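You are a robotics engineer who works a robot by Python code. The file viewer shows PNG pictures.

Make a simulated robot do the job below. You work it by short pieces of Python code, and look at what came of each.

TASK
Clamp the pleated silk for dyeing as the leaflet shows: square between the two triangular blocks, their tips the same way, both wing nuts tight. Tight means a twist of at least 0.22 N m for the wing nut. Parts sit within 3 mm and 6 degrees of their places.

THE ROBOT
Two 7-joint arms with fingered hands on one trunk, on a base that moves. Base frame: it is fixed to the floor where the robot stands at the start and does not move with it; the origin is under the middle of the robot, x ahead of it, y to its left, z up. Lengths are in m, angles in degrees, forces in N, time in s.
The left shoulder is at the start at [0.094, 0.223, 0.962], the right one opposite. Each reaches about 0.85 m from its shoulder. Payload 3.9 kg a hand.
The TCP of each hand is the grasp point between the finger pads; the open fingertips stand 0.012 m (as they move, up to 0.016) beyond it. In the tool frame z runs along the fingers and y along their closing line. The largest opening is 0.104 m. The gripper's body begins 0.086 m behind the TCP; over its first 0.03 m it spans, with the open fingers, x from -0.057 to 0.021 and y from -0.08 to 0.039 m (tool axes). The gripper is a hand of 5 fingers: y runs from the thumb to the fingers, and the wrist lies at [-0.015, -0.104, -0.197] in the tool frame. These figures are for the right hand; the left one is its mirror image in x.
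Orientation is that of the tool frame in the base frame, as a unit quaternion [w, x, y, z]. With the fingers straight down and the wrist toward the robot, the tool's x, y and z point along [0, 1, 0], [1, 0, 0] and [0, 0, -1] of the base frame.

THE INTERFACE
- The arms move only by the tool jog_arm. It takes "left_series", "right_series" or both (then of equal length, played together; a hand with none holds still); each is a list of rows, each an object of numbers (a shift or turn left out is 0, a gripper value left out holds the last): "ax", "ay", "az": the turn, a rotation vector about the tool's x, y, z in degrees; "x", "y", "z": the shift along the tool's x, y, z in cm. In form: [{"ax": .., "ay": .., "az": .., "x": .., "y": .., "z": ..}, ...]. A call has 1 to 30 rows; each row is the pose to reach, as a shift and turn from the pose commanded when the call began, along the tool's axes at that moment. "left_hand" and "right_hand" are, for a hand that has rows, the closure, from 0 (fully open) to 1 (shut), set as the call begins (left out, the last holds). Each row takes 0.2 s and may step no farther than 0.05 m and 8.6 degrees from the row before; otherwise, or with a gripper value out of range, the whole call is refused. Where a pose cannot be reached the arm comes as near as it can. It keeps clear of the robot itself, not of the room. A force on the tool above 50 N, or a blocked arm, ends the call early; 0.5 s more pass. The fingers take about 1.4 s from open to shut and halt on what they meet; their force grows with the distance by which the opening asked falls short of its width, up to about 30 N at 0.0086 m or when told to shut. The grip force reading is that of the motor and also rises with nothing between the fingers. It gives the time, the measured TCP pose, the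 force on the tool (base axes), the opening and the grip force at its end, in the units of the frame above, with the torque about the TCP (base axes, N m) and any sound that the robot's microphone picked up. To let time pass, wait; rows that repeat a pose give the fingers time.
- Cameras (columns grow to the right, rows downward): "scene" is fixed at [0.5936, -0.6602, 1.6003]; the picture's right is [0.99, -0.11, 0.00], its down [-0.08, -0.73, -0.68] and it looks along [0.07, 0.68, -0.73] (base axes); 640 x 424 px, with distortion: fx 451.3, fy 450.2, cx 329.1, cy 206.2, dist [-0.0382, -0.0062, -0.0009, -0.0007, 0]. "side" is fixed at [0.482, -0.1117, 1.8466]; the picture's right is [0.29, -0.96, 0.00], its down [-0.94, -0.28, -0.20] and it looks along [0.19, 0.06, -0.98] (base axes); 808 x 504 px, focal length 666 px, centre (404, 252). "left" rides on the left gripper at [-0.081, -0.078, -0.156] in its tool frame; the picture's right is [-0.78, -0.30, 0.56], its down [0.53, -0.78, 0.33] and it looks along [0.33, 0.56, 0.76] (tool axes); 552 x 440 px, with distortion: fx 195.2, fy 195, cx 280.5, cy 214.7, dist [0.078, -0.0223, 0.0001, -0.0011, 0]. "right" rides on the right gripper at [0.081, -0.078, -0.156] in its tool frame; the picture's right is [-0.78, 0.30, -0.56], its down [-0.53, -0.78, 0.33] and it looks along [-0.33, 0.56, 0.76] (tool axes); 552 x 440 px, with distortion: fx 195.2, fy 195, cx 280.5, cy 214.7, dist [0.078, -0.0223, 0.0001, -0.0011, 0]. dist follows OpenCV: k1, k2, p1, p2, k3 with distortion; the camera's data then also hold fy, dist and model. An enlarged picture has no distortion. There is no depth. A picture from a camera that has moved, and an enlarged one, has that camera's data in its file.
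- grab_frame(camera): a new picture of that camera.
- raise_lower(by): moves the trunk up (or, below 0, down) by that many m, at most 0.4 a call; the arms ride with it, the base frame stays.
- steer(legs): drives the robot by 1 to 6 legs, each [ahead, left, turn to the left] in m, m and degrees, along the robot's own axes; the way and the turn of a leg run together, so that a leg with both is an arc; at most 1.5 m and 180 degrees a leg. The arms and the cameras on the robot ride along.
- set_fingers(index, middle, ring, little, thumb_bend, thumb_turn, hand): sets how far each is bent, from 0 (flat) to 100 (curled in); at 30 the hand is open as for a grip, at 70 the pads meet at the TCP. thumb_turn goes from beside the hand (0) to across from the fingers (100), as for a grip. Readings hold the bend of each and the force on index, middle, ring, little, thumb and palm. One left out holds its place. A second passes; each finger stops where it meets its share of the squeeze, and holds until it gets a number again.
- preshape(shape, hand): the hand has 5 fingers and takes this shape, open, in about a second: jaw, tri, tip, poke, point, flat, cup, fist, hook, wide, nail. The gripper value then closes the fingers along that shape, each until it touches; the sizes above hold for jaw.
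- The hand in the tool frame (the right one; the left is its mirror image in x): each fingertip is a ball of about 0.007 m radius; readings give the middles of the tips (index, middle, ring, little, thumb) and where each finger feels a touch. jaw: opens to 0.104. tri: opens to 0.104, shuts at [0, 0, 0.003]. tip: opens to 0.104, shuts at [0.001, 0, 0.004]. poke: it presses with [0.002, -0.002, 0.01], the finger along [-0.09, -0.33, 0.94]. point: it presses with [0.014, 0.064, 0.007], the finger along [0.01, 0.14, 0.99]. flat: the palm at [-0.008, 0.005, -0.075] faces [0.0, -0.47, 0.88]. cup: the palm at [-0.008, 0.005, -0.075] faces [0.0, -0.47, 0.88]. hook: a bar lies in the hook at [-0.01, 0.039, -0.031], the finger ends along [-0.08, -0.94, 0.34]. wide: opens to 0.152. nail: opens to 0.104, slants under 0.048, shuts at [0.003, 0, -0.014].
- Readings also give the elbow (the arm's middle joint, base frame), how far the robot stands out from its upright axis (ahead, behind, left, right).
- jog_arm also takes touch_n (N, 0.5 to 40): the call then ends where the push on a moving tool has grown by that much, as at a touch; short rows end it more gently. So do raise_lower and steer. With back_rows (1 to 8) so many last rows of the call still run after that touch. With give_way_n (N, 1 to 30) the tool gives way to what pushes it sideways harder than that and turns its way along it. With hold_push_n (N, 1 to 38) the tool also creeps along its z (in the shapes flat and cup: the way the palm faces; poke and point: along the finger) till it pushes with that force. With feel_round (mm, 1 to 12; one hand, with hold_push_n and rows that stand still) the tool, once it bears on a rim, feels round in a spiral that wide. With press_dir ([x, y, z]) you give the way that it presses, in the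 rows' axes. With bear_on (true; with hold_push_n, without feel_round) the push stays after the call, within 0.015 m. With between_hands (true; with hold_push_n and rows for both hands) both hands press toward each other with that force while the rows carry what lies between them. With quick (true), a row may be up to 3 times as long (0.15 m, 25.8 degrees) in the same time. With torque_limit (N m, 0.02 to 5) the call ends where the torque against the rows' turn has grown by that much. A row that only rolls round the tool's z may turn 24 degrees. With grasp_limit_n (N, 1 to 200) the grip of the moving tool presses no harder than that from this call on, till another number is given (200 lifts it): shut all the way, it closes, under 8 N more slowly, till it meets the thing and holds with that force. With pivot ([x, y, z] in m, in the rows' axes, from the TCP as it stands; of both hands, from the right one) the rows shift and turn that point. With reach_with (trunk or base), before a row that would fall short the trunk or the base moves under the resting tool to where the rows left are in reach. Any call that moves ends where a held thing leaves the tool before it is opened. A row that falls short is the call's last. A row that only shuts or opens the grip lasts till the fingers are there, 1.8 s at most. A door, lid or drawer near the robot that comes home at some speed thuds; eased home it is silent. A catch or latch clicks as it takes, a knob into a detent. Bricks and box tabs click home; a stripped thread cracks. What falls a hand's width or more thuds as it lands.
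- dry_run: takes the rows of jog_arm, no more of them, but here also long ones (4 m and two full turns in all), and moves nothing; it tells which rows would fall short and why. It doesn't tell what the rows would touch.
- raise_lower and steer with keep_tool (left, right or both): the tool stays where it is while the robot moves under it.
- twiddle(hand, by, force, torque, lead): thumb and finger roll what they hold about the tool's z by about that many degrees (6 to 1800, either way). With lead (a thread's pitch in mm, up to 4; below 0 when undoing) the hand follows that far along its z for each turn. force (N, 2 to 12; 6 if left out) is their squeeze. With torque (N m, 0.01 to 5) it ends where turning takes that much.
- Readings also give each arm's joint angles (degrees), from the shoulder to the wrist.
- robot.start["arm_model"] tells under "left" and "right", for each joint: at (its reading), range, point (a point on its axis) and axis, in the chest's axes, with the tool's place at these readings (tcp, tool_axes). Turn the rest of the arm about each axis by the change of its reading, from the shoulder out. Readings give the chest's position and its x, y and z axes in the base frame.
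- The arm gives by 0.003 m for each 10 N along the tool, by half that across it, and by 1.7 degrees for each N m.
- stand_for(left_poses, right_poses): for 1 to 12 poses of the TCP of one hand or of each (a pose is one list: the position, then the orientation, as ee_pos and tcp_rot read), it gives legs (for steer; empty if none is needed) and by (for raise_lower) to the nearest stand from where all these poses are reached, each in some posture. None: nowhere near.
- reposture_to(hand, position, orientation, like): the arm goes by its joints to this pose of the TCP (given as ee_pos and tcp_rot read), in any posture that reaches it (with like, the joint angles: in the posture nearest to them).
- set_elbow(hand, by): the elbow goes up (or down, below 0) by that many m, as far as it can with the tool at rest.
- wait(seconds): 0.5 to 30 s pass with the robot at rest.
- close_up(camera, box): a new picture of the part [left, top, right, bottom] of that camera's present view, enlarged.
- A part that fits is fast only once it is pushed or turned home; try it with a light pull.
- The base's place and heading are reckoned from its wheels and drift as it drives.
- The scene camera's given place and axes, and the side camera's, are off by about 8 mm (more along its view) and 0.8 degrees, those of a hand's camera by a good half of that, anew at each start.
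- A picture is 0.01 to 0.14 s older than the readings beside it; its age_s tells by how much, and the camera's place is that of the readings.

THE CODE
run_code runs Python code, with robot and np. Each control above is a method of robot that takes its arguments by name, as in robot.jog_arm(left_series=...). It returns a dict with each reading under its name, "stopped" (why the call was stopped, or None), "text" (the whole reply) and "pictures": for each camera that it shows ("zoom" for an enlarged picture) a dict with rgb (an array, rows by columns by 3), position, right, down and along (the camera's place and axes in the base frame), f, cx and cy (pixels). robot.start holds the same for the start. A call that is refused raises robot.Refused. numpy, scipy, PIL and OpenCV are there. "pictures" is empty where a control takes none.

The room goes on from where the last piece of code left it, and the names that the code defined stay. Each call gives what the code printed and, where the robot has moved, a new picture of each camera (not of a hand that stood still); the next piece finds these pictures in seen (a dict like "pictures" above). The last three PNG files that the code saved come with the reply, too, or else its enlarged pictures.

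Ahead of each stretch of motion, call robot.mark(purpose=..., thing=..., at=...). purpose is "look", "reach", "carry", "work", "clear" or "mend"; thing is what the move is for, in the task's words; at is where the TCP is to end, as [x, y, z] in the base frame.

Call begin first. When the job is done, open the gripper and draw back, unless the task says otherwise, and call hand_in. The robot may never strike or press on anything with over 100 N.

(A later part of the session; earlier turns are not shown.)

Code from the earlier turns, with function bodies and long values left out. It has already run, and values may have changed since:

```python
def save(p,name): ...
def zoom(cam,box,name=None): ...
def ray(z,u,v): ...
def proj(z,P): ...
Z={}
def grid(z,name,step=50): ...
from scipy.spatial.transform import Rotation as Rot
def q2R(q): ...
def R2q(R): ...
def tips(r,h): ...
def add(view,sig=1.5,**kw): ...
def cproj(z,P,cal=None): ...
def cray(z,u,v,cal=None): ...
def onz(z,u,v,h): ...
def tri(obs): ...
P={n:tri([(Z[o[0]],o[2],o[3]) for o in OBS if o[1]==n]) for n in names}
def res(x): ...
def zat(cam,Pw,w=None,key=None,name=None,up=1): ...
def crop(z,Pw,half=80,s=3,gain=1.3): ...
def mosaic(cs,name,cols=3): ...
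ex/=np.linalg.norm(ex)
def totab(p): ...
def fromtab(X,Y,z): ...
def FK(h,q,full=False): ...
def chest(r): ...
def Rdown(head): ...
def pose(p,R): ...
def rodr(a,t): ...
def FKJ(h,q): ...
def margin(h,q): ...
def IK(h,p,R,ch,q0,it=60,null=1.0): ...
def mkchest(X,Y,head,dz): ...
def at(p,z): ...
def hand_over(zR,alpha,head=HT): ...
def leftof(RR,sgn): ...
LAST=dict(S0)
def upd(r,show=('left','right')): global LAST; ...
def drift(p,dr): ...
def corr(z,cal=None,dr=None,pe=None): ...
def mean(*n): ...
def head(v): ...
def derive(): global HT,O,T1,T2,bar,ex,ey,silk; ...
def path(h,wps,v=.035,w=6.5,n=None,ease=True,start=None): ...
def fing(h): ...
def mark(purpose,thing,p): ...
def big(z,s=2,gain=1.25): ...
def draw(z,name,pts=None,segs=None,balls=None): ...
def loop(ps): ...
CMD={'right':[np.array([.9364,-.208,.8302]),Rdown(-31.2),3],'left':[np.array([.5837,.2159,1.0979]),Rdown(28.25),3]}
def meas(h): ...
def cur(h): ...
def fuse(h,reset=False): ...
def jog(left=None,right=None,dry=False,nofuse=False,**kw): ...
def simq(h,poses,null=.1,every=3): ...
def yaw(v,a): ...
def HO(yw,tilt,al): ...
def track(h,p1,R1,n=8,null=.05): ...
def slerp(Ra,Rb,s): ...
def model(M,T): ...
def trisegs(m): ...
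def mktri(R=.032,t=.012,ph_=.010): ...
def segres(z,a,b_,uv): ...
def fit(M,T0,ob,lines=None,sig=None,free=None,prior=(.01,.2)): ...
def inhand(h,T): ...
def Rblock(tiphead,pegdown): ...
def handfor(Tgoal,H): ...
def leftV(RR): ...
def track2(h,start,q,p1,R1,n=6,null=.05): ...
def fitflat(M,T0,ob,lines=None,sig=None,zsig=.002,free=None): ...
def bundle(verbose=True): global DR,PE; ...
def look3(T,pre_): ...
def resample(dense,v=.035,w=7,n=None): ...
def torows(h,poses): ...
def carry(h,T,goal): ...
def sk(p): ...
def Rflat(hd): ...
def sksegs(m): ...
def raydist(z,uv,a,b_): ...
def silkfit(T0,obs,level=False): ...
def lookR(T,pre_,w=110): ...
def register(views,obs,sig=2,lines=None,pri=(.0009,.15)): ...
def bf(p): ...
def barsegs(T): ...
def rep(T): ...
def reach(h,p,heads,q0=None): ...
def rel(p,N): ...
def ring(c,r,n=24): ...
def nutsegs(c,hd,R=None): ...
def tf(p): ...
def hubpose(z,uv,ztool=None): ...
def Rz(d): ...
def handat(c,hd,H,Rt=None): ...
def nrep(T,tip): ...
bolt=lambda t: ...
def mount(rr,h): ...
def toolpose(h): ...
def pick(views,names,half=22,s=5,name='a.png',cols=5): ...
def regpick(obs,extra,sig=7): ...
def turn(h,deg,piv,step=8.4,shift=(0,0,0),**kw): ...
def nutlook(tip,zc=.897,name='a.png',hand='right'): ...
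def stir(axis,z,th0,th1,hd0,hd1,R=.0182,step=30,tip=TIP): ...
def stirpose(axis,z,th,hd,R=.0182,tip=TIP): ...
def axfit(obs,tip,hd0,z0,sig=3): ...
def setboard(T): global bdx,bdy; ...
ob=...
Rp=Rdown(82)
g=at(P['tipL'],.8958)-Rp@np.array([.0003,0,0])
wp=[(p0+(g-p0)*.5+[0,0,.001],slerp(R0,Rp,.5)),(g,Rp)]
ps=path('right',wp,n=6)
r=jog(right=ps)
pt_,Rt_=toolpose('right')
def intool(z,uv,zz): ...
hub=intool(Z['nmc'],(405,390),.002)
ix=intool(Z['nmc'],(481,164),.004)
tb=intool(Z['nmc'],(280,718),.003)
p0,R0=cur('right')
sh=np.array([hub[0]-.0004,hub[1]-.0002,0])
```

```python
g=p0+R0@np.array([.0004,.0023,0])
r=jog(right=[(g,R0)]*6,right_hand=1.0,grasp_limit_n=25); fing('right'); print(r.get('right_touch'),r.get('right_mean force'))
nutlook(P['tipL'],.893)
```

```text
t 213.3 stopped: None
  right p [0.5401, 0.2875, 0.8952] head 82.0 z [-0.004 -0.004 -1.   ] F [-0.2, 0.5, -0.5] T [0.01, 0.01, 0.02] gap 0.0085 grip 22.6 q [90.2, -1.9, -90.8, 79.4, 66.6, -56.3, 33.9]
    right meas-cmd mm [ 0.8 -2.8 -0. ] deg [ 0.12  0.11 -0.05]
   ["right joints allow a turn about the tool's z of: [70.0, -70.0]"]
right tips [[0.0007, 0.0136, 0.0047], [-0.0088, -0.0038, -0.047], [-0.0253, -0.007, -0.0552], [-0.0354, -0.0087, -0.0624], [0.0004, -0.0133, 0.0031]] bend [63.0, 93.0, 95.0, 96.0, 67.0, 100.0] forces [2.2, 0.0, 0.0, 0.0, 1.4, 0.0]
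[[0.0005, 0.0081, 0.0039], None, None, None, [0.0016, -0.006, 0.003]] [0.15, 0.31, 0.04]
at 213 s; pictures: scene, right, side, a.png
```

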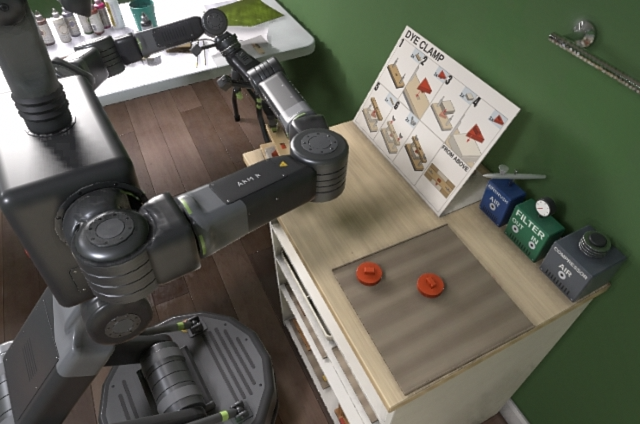

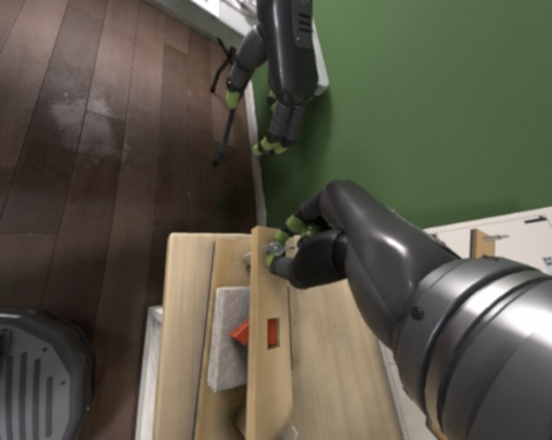

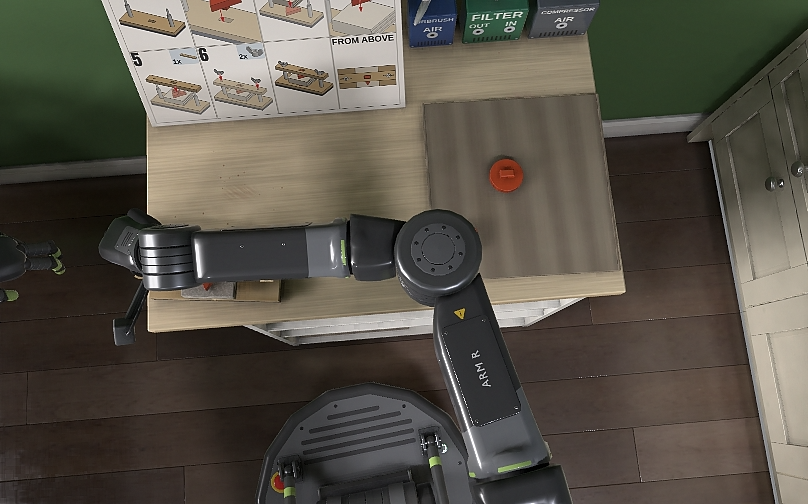

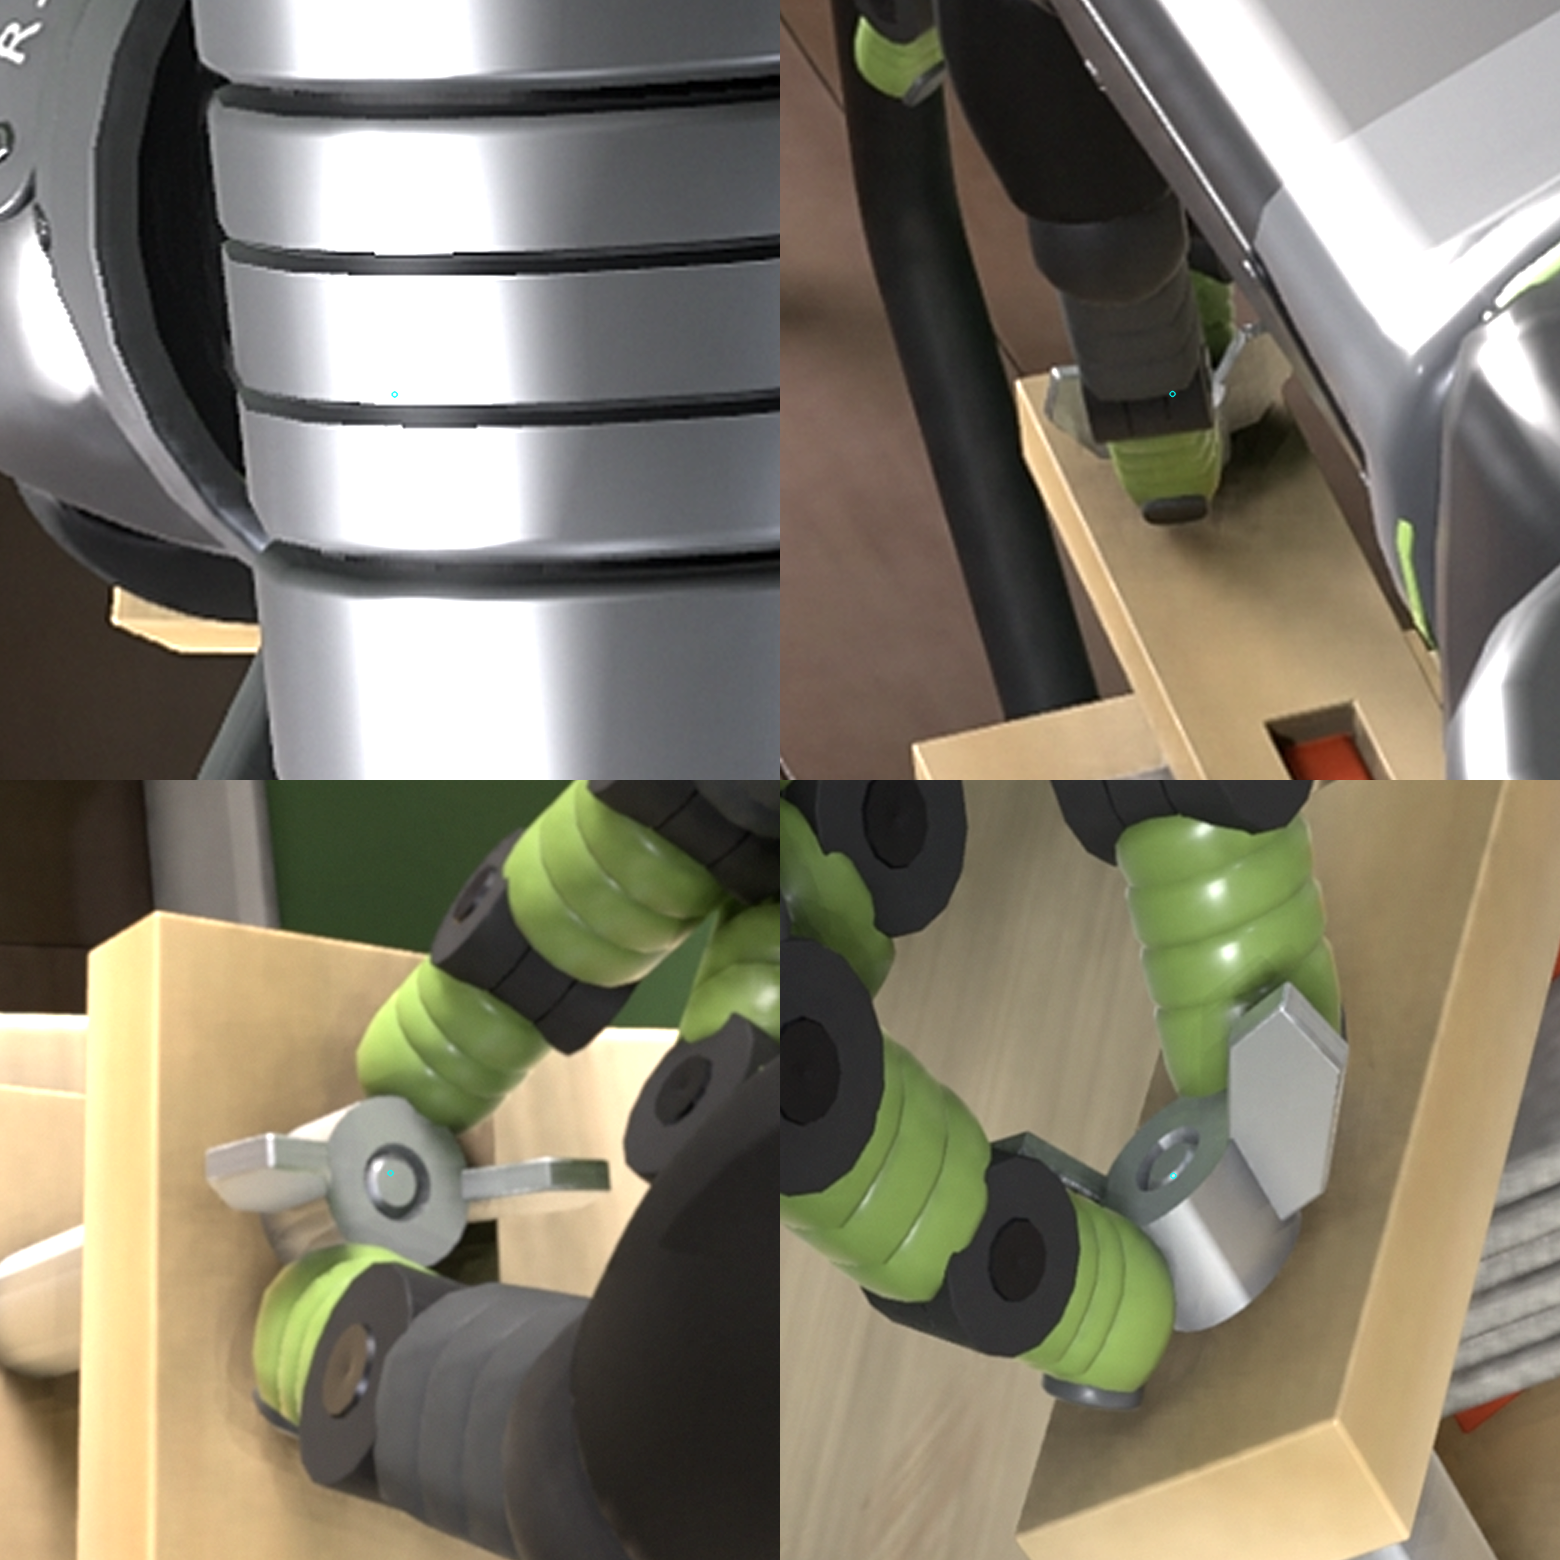

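```python
def twist(deg,step=3,lim=0.30,piv=(.0008,0,0),pre=2,h='right',**kw):
    n=int(round(deg/step)); rows=[dict(az=0.)]*pre+[dict(az=float(a)) for a in np.linspace(0,deg,n+1)[1:]]
    r=robot.jog_arm(**{h+'_series':rows},pivot=list(piv),torque_limit=lim,**kw); upd(r,[h]); fuse(h,True)
    print('  ',[l for l in r['text'].split('\n') if not l.startswith(('left_','right_','clock','trunk','robot x','stands','chest'))]); fing(h); print(r.get(h+'_touch'))
    return r
r=twist(60)
nutlook(P['tipL'],.893)
```

```text
t 218.1 stopped: None
  right p [0.54, 0.2863, 0.894] head 22.2 z [ 0.002 -0.004 -1.   ] F [1.4, -6.1, -0.1] T [0.03, -0.04, 0.18] gap 0.0088 grip 24.5 q [91.1, -17.0, -93.1, 71.6, 50.7, -90.6, 95.5]
   ["right joints allow a turn about the tool's z of: [10.0, -130.0]"]
right tips [[0.0008, 0.0101, 0.0021], [-0.0093, -0.0026, -0.0589], [-0.025, -0.0041, -0.066], [-0.0366, -0.0064, -0.0714], [-0.0019, -0.0095, 0.0026]] bend [68.0, 100.0, 100.0, 100.0, 66.0, 100.0] forces [25.9, 0.0, 0.0, 0.1, 25.4, 0.0]
[[0.0012, 0.0076, 0.0025], None, None, None, [0.0011, -0.007, 0.0025]]
at 218 s; pictures: scene, right, side, a.png
```

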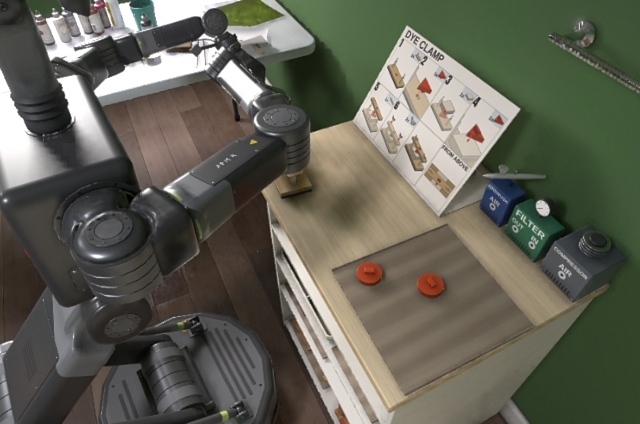

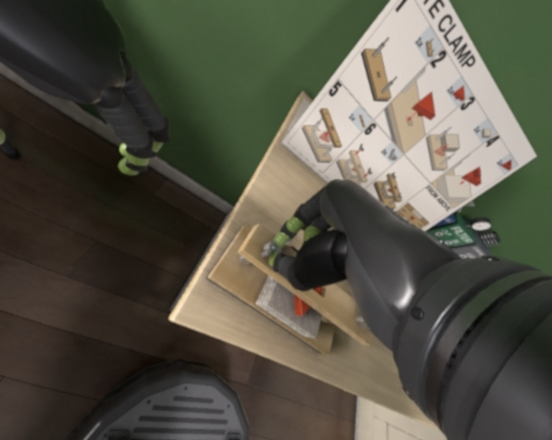

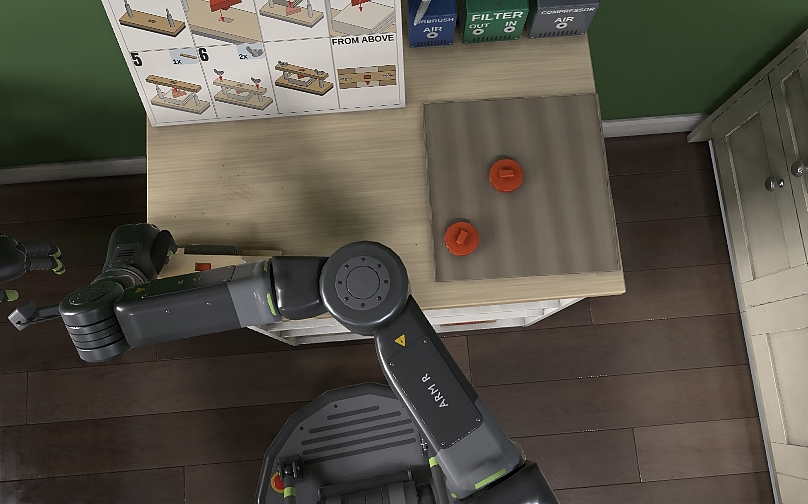

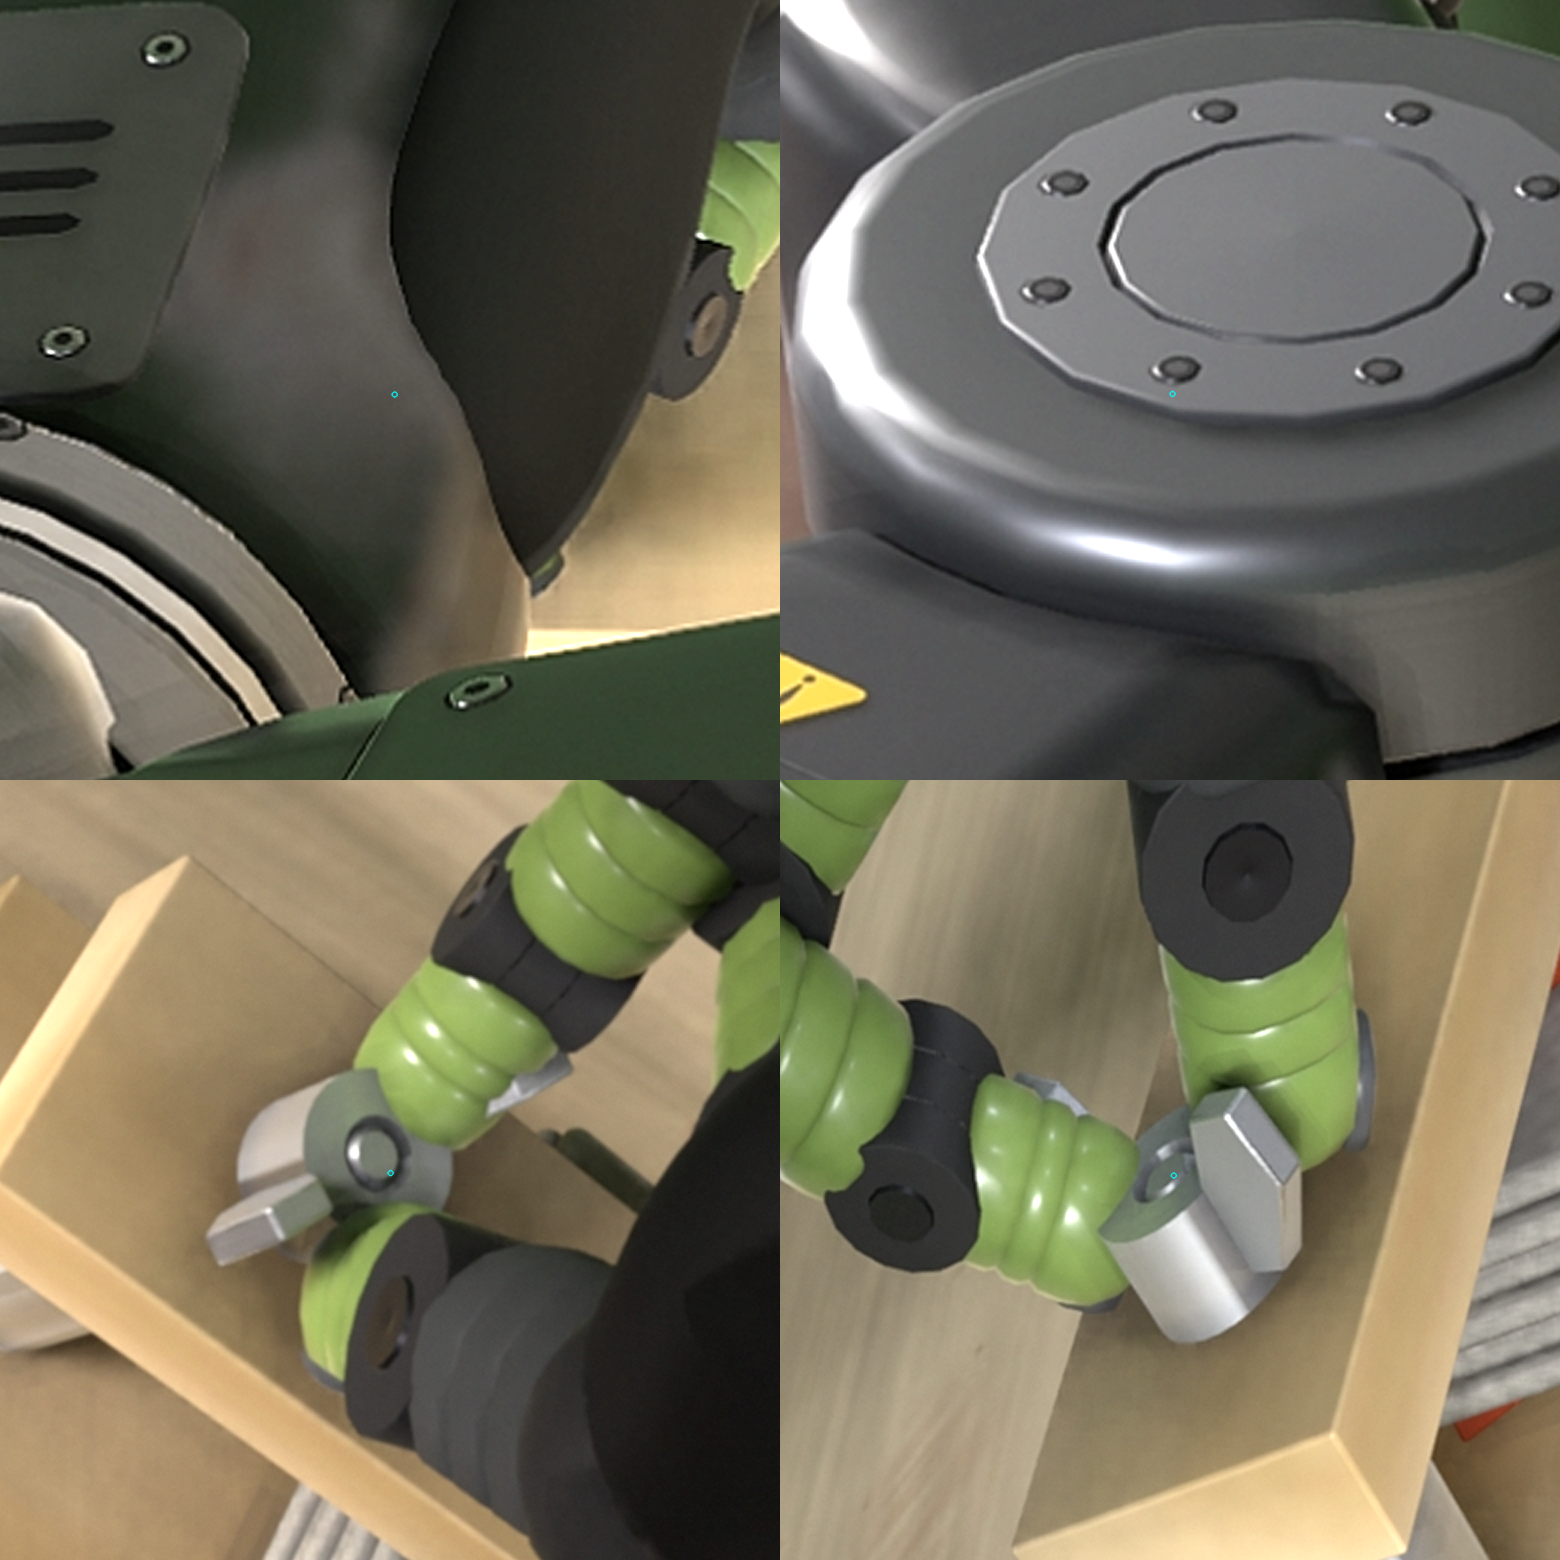

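```python
register(['nmc'],[('nmc','sFL',(186,76)),('nmc','sFL_',(119,118)),('nmc','bBL',(14,95))],sig=2.5)
register(['noc'],[('noc','sFR',(554,654))],sig=4)
TL2=axfit({'nmc':{'c':(378,373),'po':(274,440),'pl':(214,472),'mo':(565,282)},'noc':{'po':(451,322),'pl':(512,394)}},P['tipL'],-14,.8927)
ch=chest(LAST); p0,R0=cur('right'); q0=np.array(LAST['right_joint angles'],float); c0=at(P['tipL'],.892)
for tilt in (0,10,15,20,25,30):
    Rt=Rot.from_rotvec(R0[:,1]*np.radians(tilt)).as_matrix()@R0; q=q0.copy(); out=[]
    for dl in (0,15,30,40,50,60):
        R=Rz(-dl)@Rt; q,e,el=IK('right',p0,R,ch,q,it=60,null=.5); out.append('%d:J2 %.0f J6 %.0f e%.3f'%(dl,q[1],q[5],e))
    print(tilt,totab(p0+Rt@[0,0,-.2]).round(2),out)
from copy import deepcopy
bp_=np.array([.2172,-.1074,0])
for rot in (6,10,14):
    c2=(bp_+Rz(rot)@(ch[0]-bp_),Rz(rot)@ch[1]); q=q0.copy(); out=[]
    for dl in (0,15,30,40,50,60):
        q,e,el=IK('right',p0,Rz(-dl)@R0,c2,q,it=60,null=.5); out.append('%d:J2 %.0f J6 %.0f e%.3f'%(dl,q[1],q[5],e))
    print('base turn',rot,out)
```

```text
reg [0.08 0.55 0.25] [-0.2   0.18 -0.07] res [-0.3 -1.  -1.5 -0.3  2.3  1.8]
reg [0.47 0.3  0.13] [-0.04  0.05  0.03] res [0.2 0.1]
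hub top z 0.8924 (-0.23 over tip), wings -195.7 res [ 0.5  1.9  0.9  1.8 -0.4 -0.1  1.7  0.5  0.7  0.3 -0.6  0.5]
0 [-0.07  0.    1.09] ['0:J2 -17 J6 -88 e0.000', '15:J2 -23 J6 -94 e0.000', '30:J2 -23 J6 -100 e0.064', '40:J2 -23 J6 -104 e0.106', '50:J2 -23 J6 -107 e0.145', '60:J2 -23 J6 -111 e0.202']
10 [-0.04  0.    1.09] ['0:J2 -11 J6 -83 e0.000', '15:J2 -16 J6 -89 e0.000', '30:J2 -22 J6 -95 e0.000', '40:J2 -23 J6 -100 e0.040', '50:J2 -23 J6 -104 e0.085', '60:J2 -23 J6 -108 e0.128']
15 [-0.02  0.    1.09] ['0:J2 -8 J6 -80 e0.000', '15:J2 -13 J6 -88 e0.000', '30:J2 -20 J6 -95 e0.000', '40:J2 -23 J6 -99 e0.010', '50:J2 -23 J6 -103 e0.058', '60:J2 -23 J6 -107 e0.105']
20 [-0.01  0.    1.08] ['0:J2 -5 J6 -78 e0.000', '15:J2 -10 J6 -87 e0.000', '30:J2 -17 J6 -94 e0.000', '40:J2 -21 J6 -99 e0.000', '50:J2 -23 J6 -103 e0.034', '60:J2 -23 J6 -107 e0.084']
25 [0.01 0.   1.08] ['0:J2 -2 J6 -76 e0.000', '15:J2 -8 J6 -87 e0.000', '30:J2 -14 J6 -95 e0.000', '40:J2 -19 J6 -100 e0.000', '50:J2 -23 J6 -104 e0.010', '60:J2 -23 J6 -108 e0.065']
30 [0.03 0.   1.07] ['0:J2 1 J6 -73 e0.000', '15:J2 -5 J6 -86 e0.000', '30:J2 -12 J6 -96 e0.000', '40:J2 -17 J6 -102 e0.000', '50:J2 -22 J6 -106 e0.000', '60:J2 -23 J6 -111 e0.048']
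base turn 6 ['0:J2 -10 J6 -88 e0.000', '15:J2 -16 J6 -93 e0.000', '30:J2 -22 J6 -99 e0.000', '40:J2 -23 J6 -103 e0.028', '50:J2 -23 J6 -107 e0.069', '60:J2 -23 J6 -110 e0.109']
base turn 10 ['0:J2 -6 J6 -88 e0.000', '15:J2 -12 J6 -93 e0.000', '30:J2 -17 J6 -98 e0.000', '40:J2 -21 J6 -101 e0.000', '50:J2 -23 J6 -105 e0.014', '60:J2 -23 J6 -109 e0.053']
base turn 14 ['0:J2 -2 J6 -89 e0.000', '15:J2 -7 J6 -92 e0.000', '30:J2 -13 J6 -97 e0.000', '40:J2 -16 J6 -100 e0.000', '50:J2 -19 J6 -103 e0.000', '60:J2 -23 J6 -107 e0.000']
at 218 s; pictures: none, as the robot has not moved
```

```python
fuse('left',True); pL,RL=cur('left'); print(pL,head(RL[:,1]),RL[:,2])
p0,R0=cur('right'); p0=p0-np.array(LAST['right_force'])*np.array([.00025,.00025,.0003]); R0=R0@Rz(0.3); 
HR,HL=125.,32.
gR=at(P['tipR'],.8985); gL=at(P['tipL'],.8990)
n=22
wr=[(at(p0,.922),Rdown(25)),(fromtab(0.0,-0.008,.938),Rdown(72)),(at(gR-ex*.008,.928),Rdown(119)),(gR,Rdown(HR))]
psR=[(p0,R0)]*2+path('right',wr,v=.022,w=7.5,n=n-2,start=(p0,R0))
wl=[(fromtab(-0.255,0,.90),Rdown(-33)),(fromtab(-0.20,0,.932),Rdown(-12)),(at(gL-ex*.01,.928),Rdown(27)),(gL,Rdown(HL))]
psL=[(pL,RL)]*3+path('left',wl,v=.022,w=6,n=n-3)
def bodypts(h,p,R):
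    s=1 if h=='right' else -1
    L=[[.081,-.078,-.156],[.05,-.09,-.18],[-.015,-.104,-.197],[.02,.04,-.06],[-.05,.035,-.07],[-.05,-.06,-.11],[.02,-.06,-.07],[0,.03,0],[0,-.03,0]]
    return p+(np.array(L)*[s,1,1])@R.T
for i,(a,b_) in enumerate(zip(psL,psR)):
    A,B=bodypts('left',*a),bodypts('right',*b_); dd=np.linalg.norm(A[:,None]-B[None],axis=2).min()
    print(i,totab(a[0]).round(3),round(head(a[1][:,1])),'|',totab(b_[0]).round(3),round(head(b_[1][:,1])),'gap %.3f'%dd)
sv=CMD['right']; CMD['right']=[p0,R0,2]
d=robot.dry_run(left_series=torows('left',psL),right_series=torows('right',psR)); print(d['text'])
```

```text
[0.4691 0.4622 0.8594] -35.998736947252645 [ 0.0018  0.0009 -1.    ]
0 [-0.263 -0.001  0.859] -36 | [-0.075  0.001  0.894] 22 gap 0.133
1 [-0.263 -0.001  0.859] -36 | [-0.075  0.001  0.894] 22 gap 0.133
2 [-0.263 -0.001  0.859] -36 | [-0.075  0.001  0.902] 22 gap 0.135
3 [-0.263 -0.001  0.867] -36 | [-0.075  0.001  0.918] 24 gap 0.137
4 [-0.261 -0.     0.882] -35 | [-0.071  0.     0.927] 30 gap 0.132
5 [-0.256 -0.     0.898] -33 | [-0.062 -0.001  0.931] 36 gap 0.128
6 [-0.246  0.     0.912] -30 | [-0.051 -0.002  0.933] 42 gap 0.121
7 [-0.234  0.     0.921] -25 | [-0.04  -0.003  0.935] 49 gap 0.116
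8 [-0.222  0.     0.927] -20 | [-0.029 -0.005  0.937] 55 gap 0.113
9 [-0.209  0.     0.931] -15 | [-0.018 -0.006  0.937] 61 gap 0.111
10 [-0.197  0.     0.932] -11 | [-0.007 -0.007  0.938] 67 gap 0.110
11 [-0.183  0.     0.932] -6 | [ 0.003 -0.008  0.938] 74 gap 0.109
12 [-0.169  0.     0.932] -1 | [ 0.012 -0.009  0.938] 80 gap 0.108
13 [-0.155  0.     0.932] 3 | [ 0.02  -0.011  0.937] 86 gap 0.108
14 [-0.14   0.     0.931] 8 | [ 0.029 -0.012  0.937] 93 gap 0.109
15 [-0.126  0.     0.931] 13 | [ 0.038 -0.013  0.936] 99 gap 0.112
16 [-0.112  0.     0.93 ] 17 | [ 0.046 -0.014  0.934] 105 gap 0.106
17 [-0.099  0.     0.929] 22 | [ 0.054 -0.015  0.932] 111 gap 0.096
18 [-0.087  0.     0.928] 27 | [ 0.063 -0.015  0.929] 118 gap 0.089
19 [-0.08   0.     0.915] 30 | [ 0.069 -0.015  0.916] 122 gap 0.086
20 [-0.077  0.     0.904] 31 | [ 0.072 -0.015  0.904] 124 gap 0.086
21 [-0.076  0.     0.899] 32 | [ 0.073 -0.015  0.898] 125 gap 0.085
every row is in reach
left fingertips at the last pose, as now bent (base frame): [[0.576, 0.3, 0.895], [0.567, 0.315, 0.895], [0.52, 0.305, 0.954], [0.513, 0.314, 0.961], [0.506, 0.267, 0.896]]
right fingertips at the last pose, as now bent (base frame): [[0.573, 0.153, 0.896], [0.588, 0.149, 0.958], [0.603, 0.156, 0.965], [0.614, 0.161, 0.97], [0.587, 0.138, 0.897]]
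at 218 s; pictures: scene, side
```

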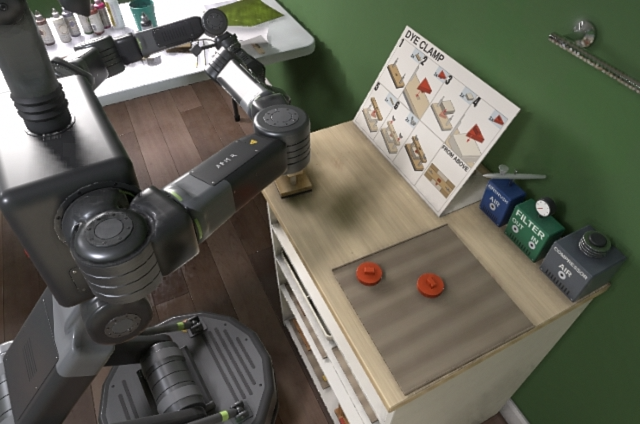

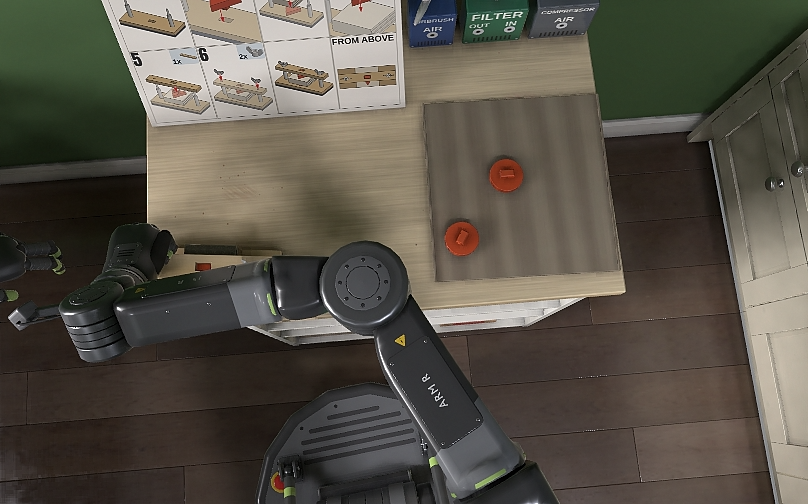

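```python
mark('reach','wing nuts',at(P['tipL'],.895))
r=robot.preshape(shape='tip',hand='left'); upd(r,['left','right'])
r=jog(left=psL,right=psR,left_hand=0.62,right_hand=0.62); fing('left'); fing('right'); print(r.get('left_touch'),r.get('right_touch'),r.get('heard'))
def two():
    cs=[]
    for h,tip in (('left',P['tipL']),('right',P['tipR'])):
        z=zat(h,tip,w=92,key='t'+h); Z['c'+h]=crop(z,tip,half=195,s=2,gain=1.3 if h=='left' else 1.5); cs.append(draw(Z['c'+h],None,pts=[tip]))
    for cam,w in (('side',190),('scene',106)):
        z=zat(cam,at((P['tipL']+P['tipR'])/2,.88),w=w,key='t'+cam); c=big(z,1,1.3); Z['c'+cam]=c; cs.append(draw(c,None,pts=[P['tipL'],P['tipR']]))
    mosaic(cs,'a.png',2)
two()
```

```text
t 219.0 stopped: None
  left p [0.4697, 0.4624, 0.8582] head -36.0 z [ 0.002  0.001 -1.   ] F [0.2, -0.8, 0.5] T [0.01, 0.03, 0.02] gap 0.0948 grip 0.0 q [52.7, 64.1, -42.9, 80.9, 102.8, -74.4, -58.4]
  right p [0.54, 0.2862, 0.894] head 22.2 z [ 0.002 -0.004 -1.   ] F [1.4, -3.8, 0.8] T [0.0, 0.03, 0.18] gap 0.0088 grip 24.8 q [91.1, -17.0, -93.1, 71.6, 50.6, -90.6, 95.5]
t 225.9 stopped: None
  left p [0.5399, 0.288, 0.8979] head 31.7 z [ 0.002 -0.001 -1.   ] F [0.0, 1.8, -0.8] T [-0.01, -0.03, 0.01] gap 0.0391 grip 0.0 q [59.7, 49.3, -54.4, 123.3, 41.3, -91.8, 62.0]
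  right p [0.5812, 0.147, 0.8996] head 124.9 z [-0.003  0.001 -1.   ] F [0.2, -0.2, -0.8] T [0.0, -0.01, -0.02] gap 0.0421 grip 0.0 q [83.9, 21.1, -81.1, 91.3, 98.8, -62.6, -31.5]
    left meas-cmd mm [ 0.8 -0.6 -1.1] deg [-0.06 -0.1   0.31]
    right meas-cmd mm [1.8 2.5 1.1] deg [-0.14  0.07  0.09]
   ["left joints allow a turn about the tool's z of: [230.0, -120.0]", "right joints allow a turn about the tool's z of: [150.0, -140.0]"]
left tips [[-0.001, 0.0263, 0.004], [0.0097, -0.0042, -0.0473], [0.0237, -0.007, -0.0548], [0.0363, -0.0083, -0.0619], [0.0, -0.0278, 0.0033]] bend [54.0, 93.0, 95.0, 97.0, 55.0, 100.0] forces [0.0, 0.1, 0.1, 0.0, 0.1, 0.0]
right tips [[-0.0001, 0.027, 0.0036], [-0.0086, -0.0042, -0.0474], [-0.0249, -0.0077, -0.0549], [-0.0371, -0.0086, -0.0621], [-0.0002, -0.0278, 0.0025]] bend [54.0, 93.0, 95.0, 96.0, 53.0, 100.0] forces [0.0, 0.0, 0.0, 0.1, 0.0, 0.1]
None None None
at 226 s; pictures: scene, right, left, side, a.png
```

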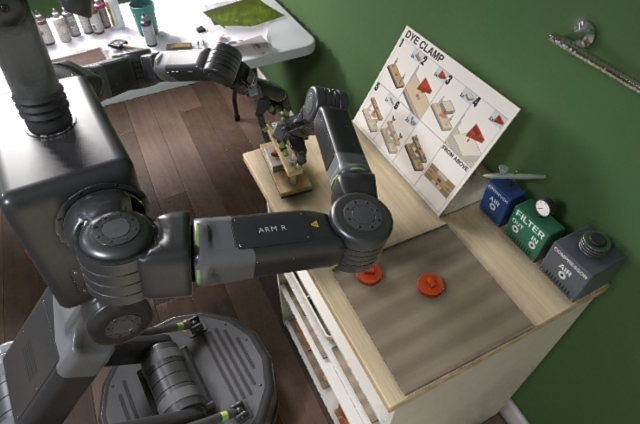

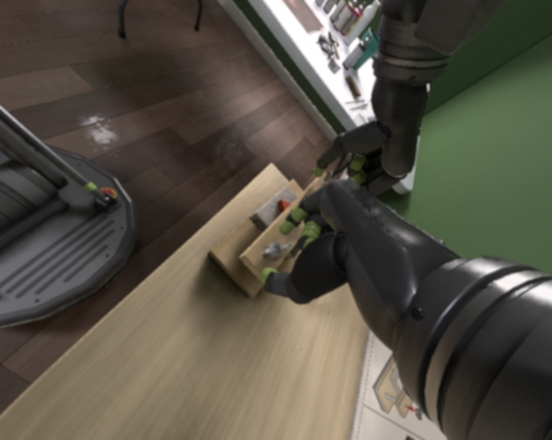

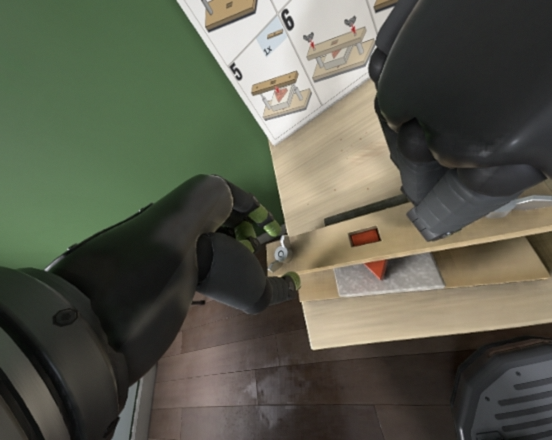

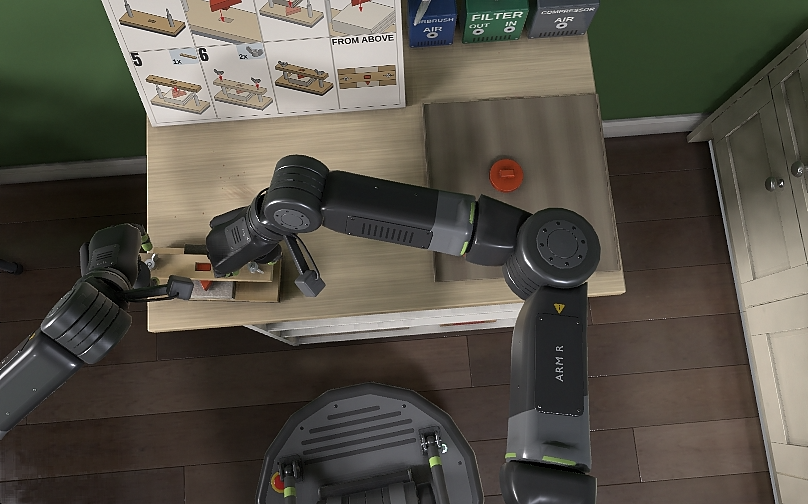

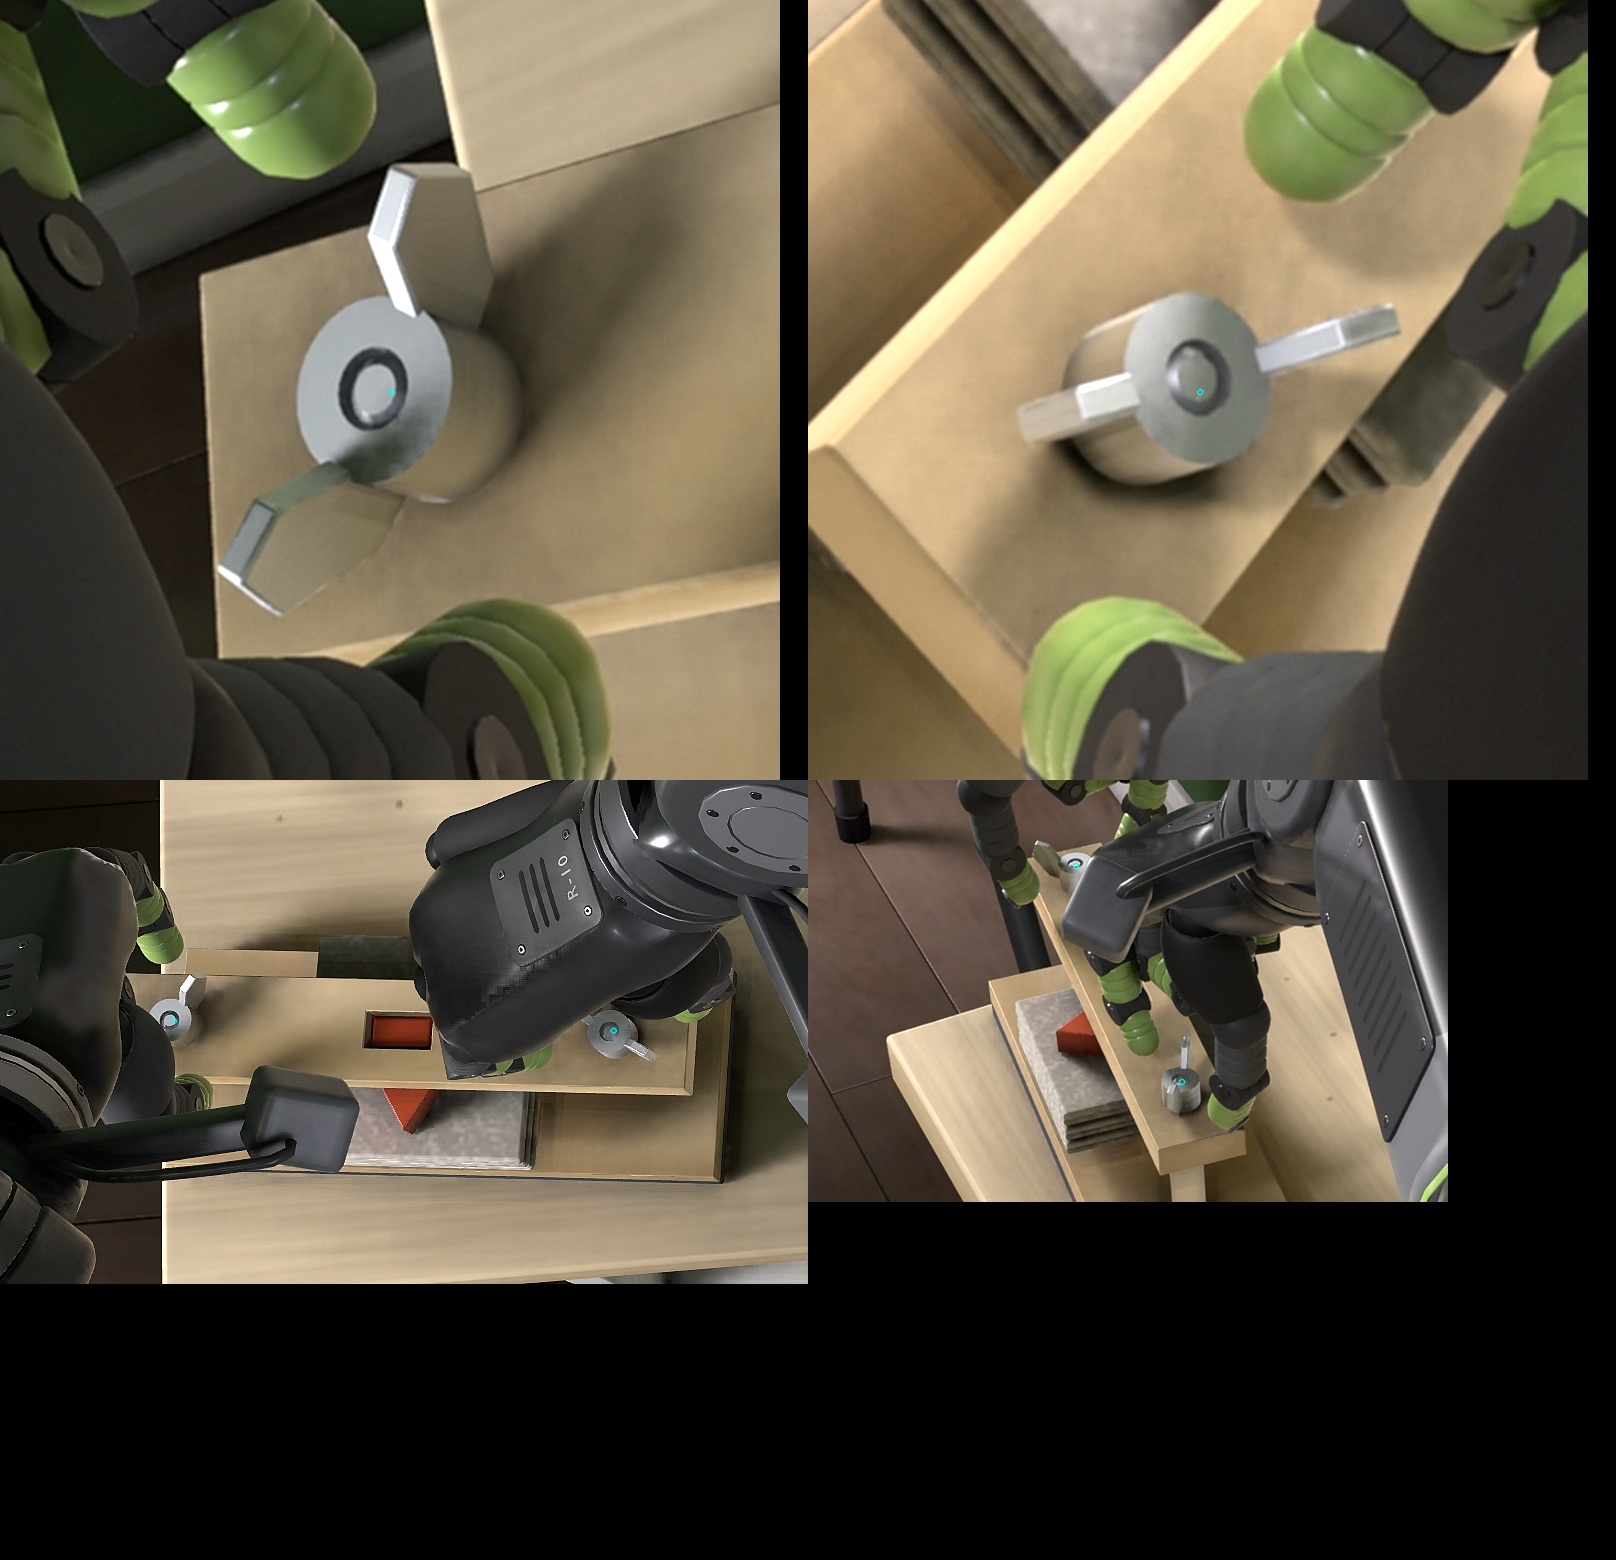

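```python
two()
```

```text
at 226 s; pictures: a.png
```

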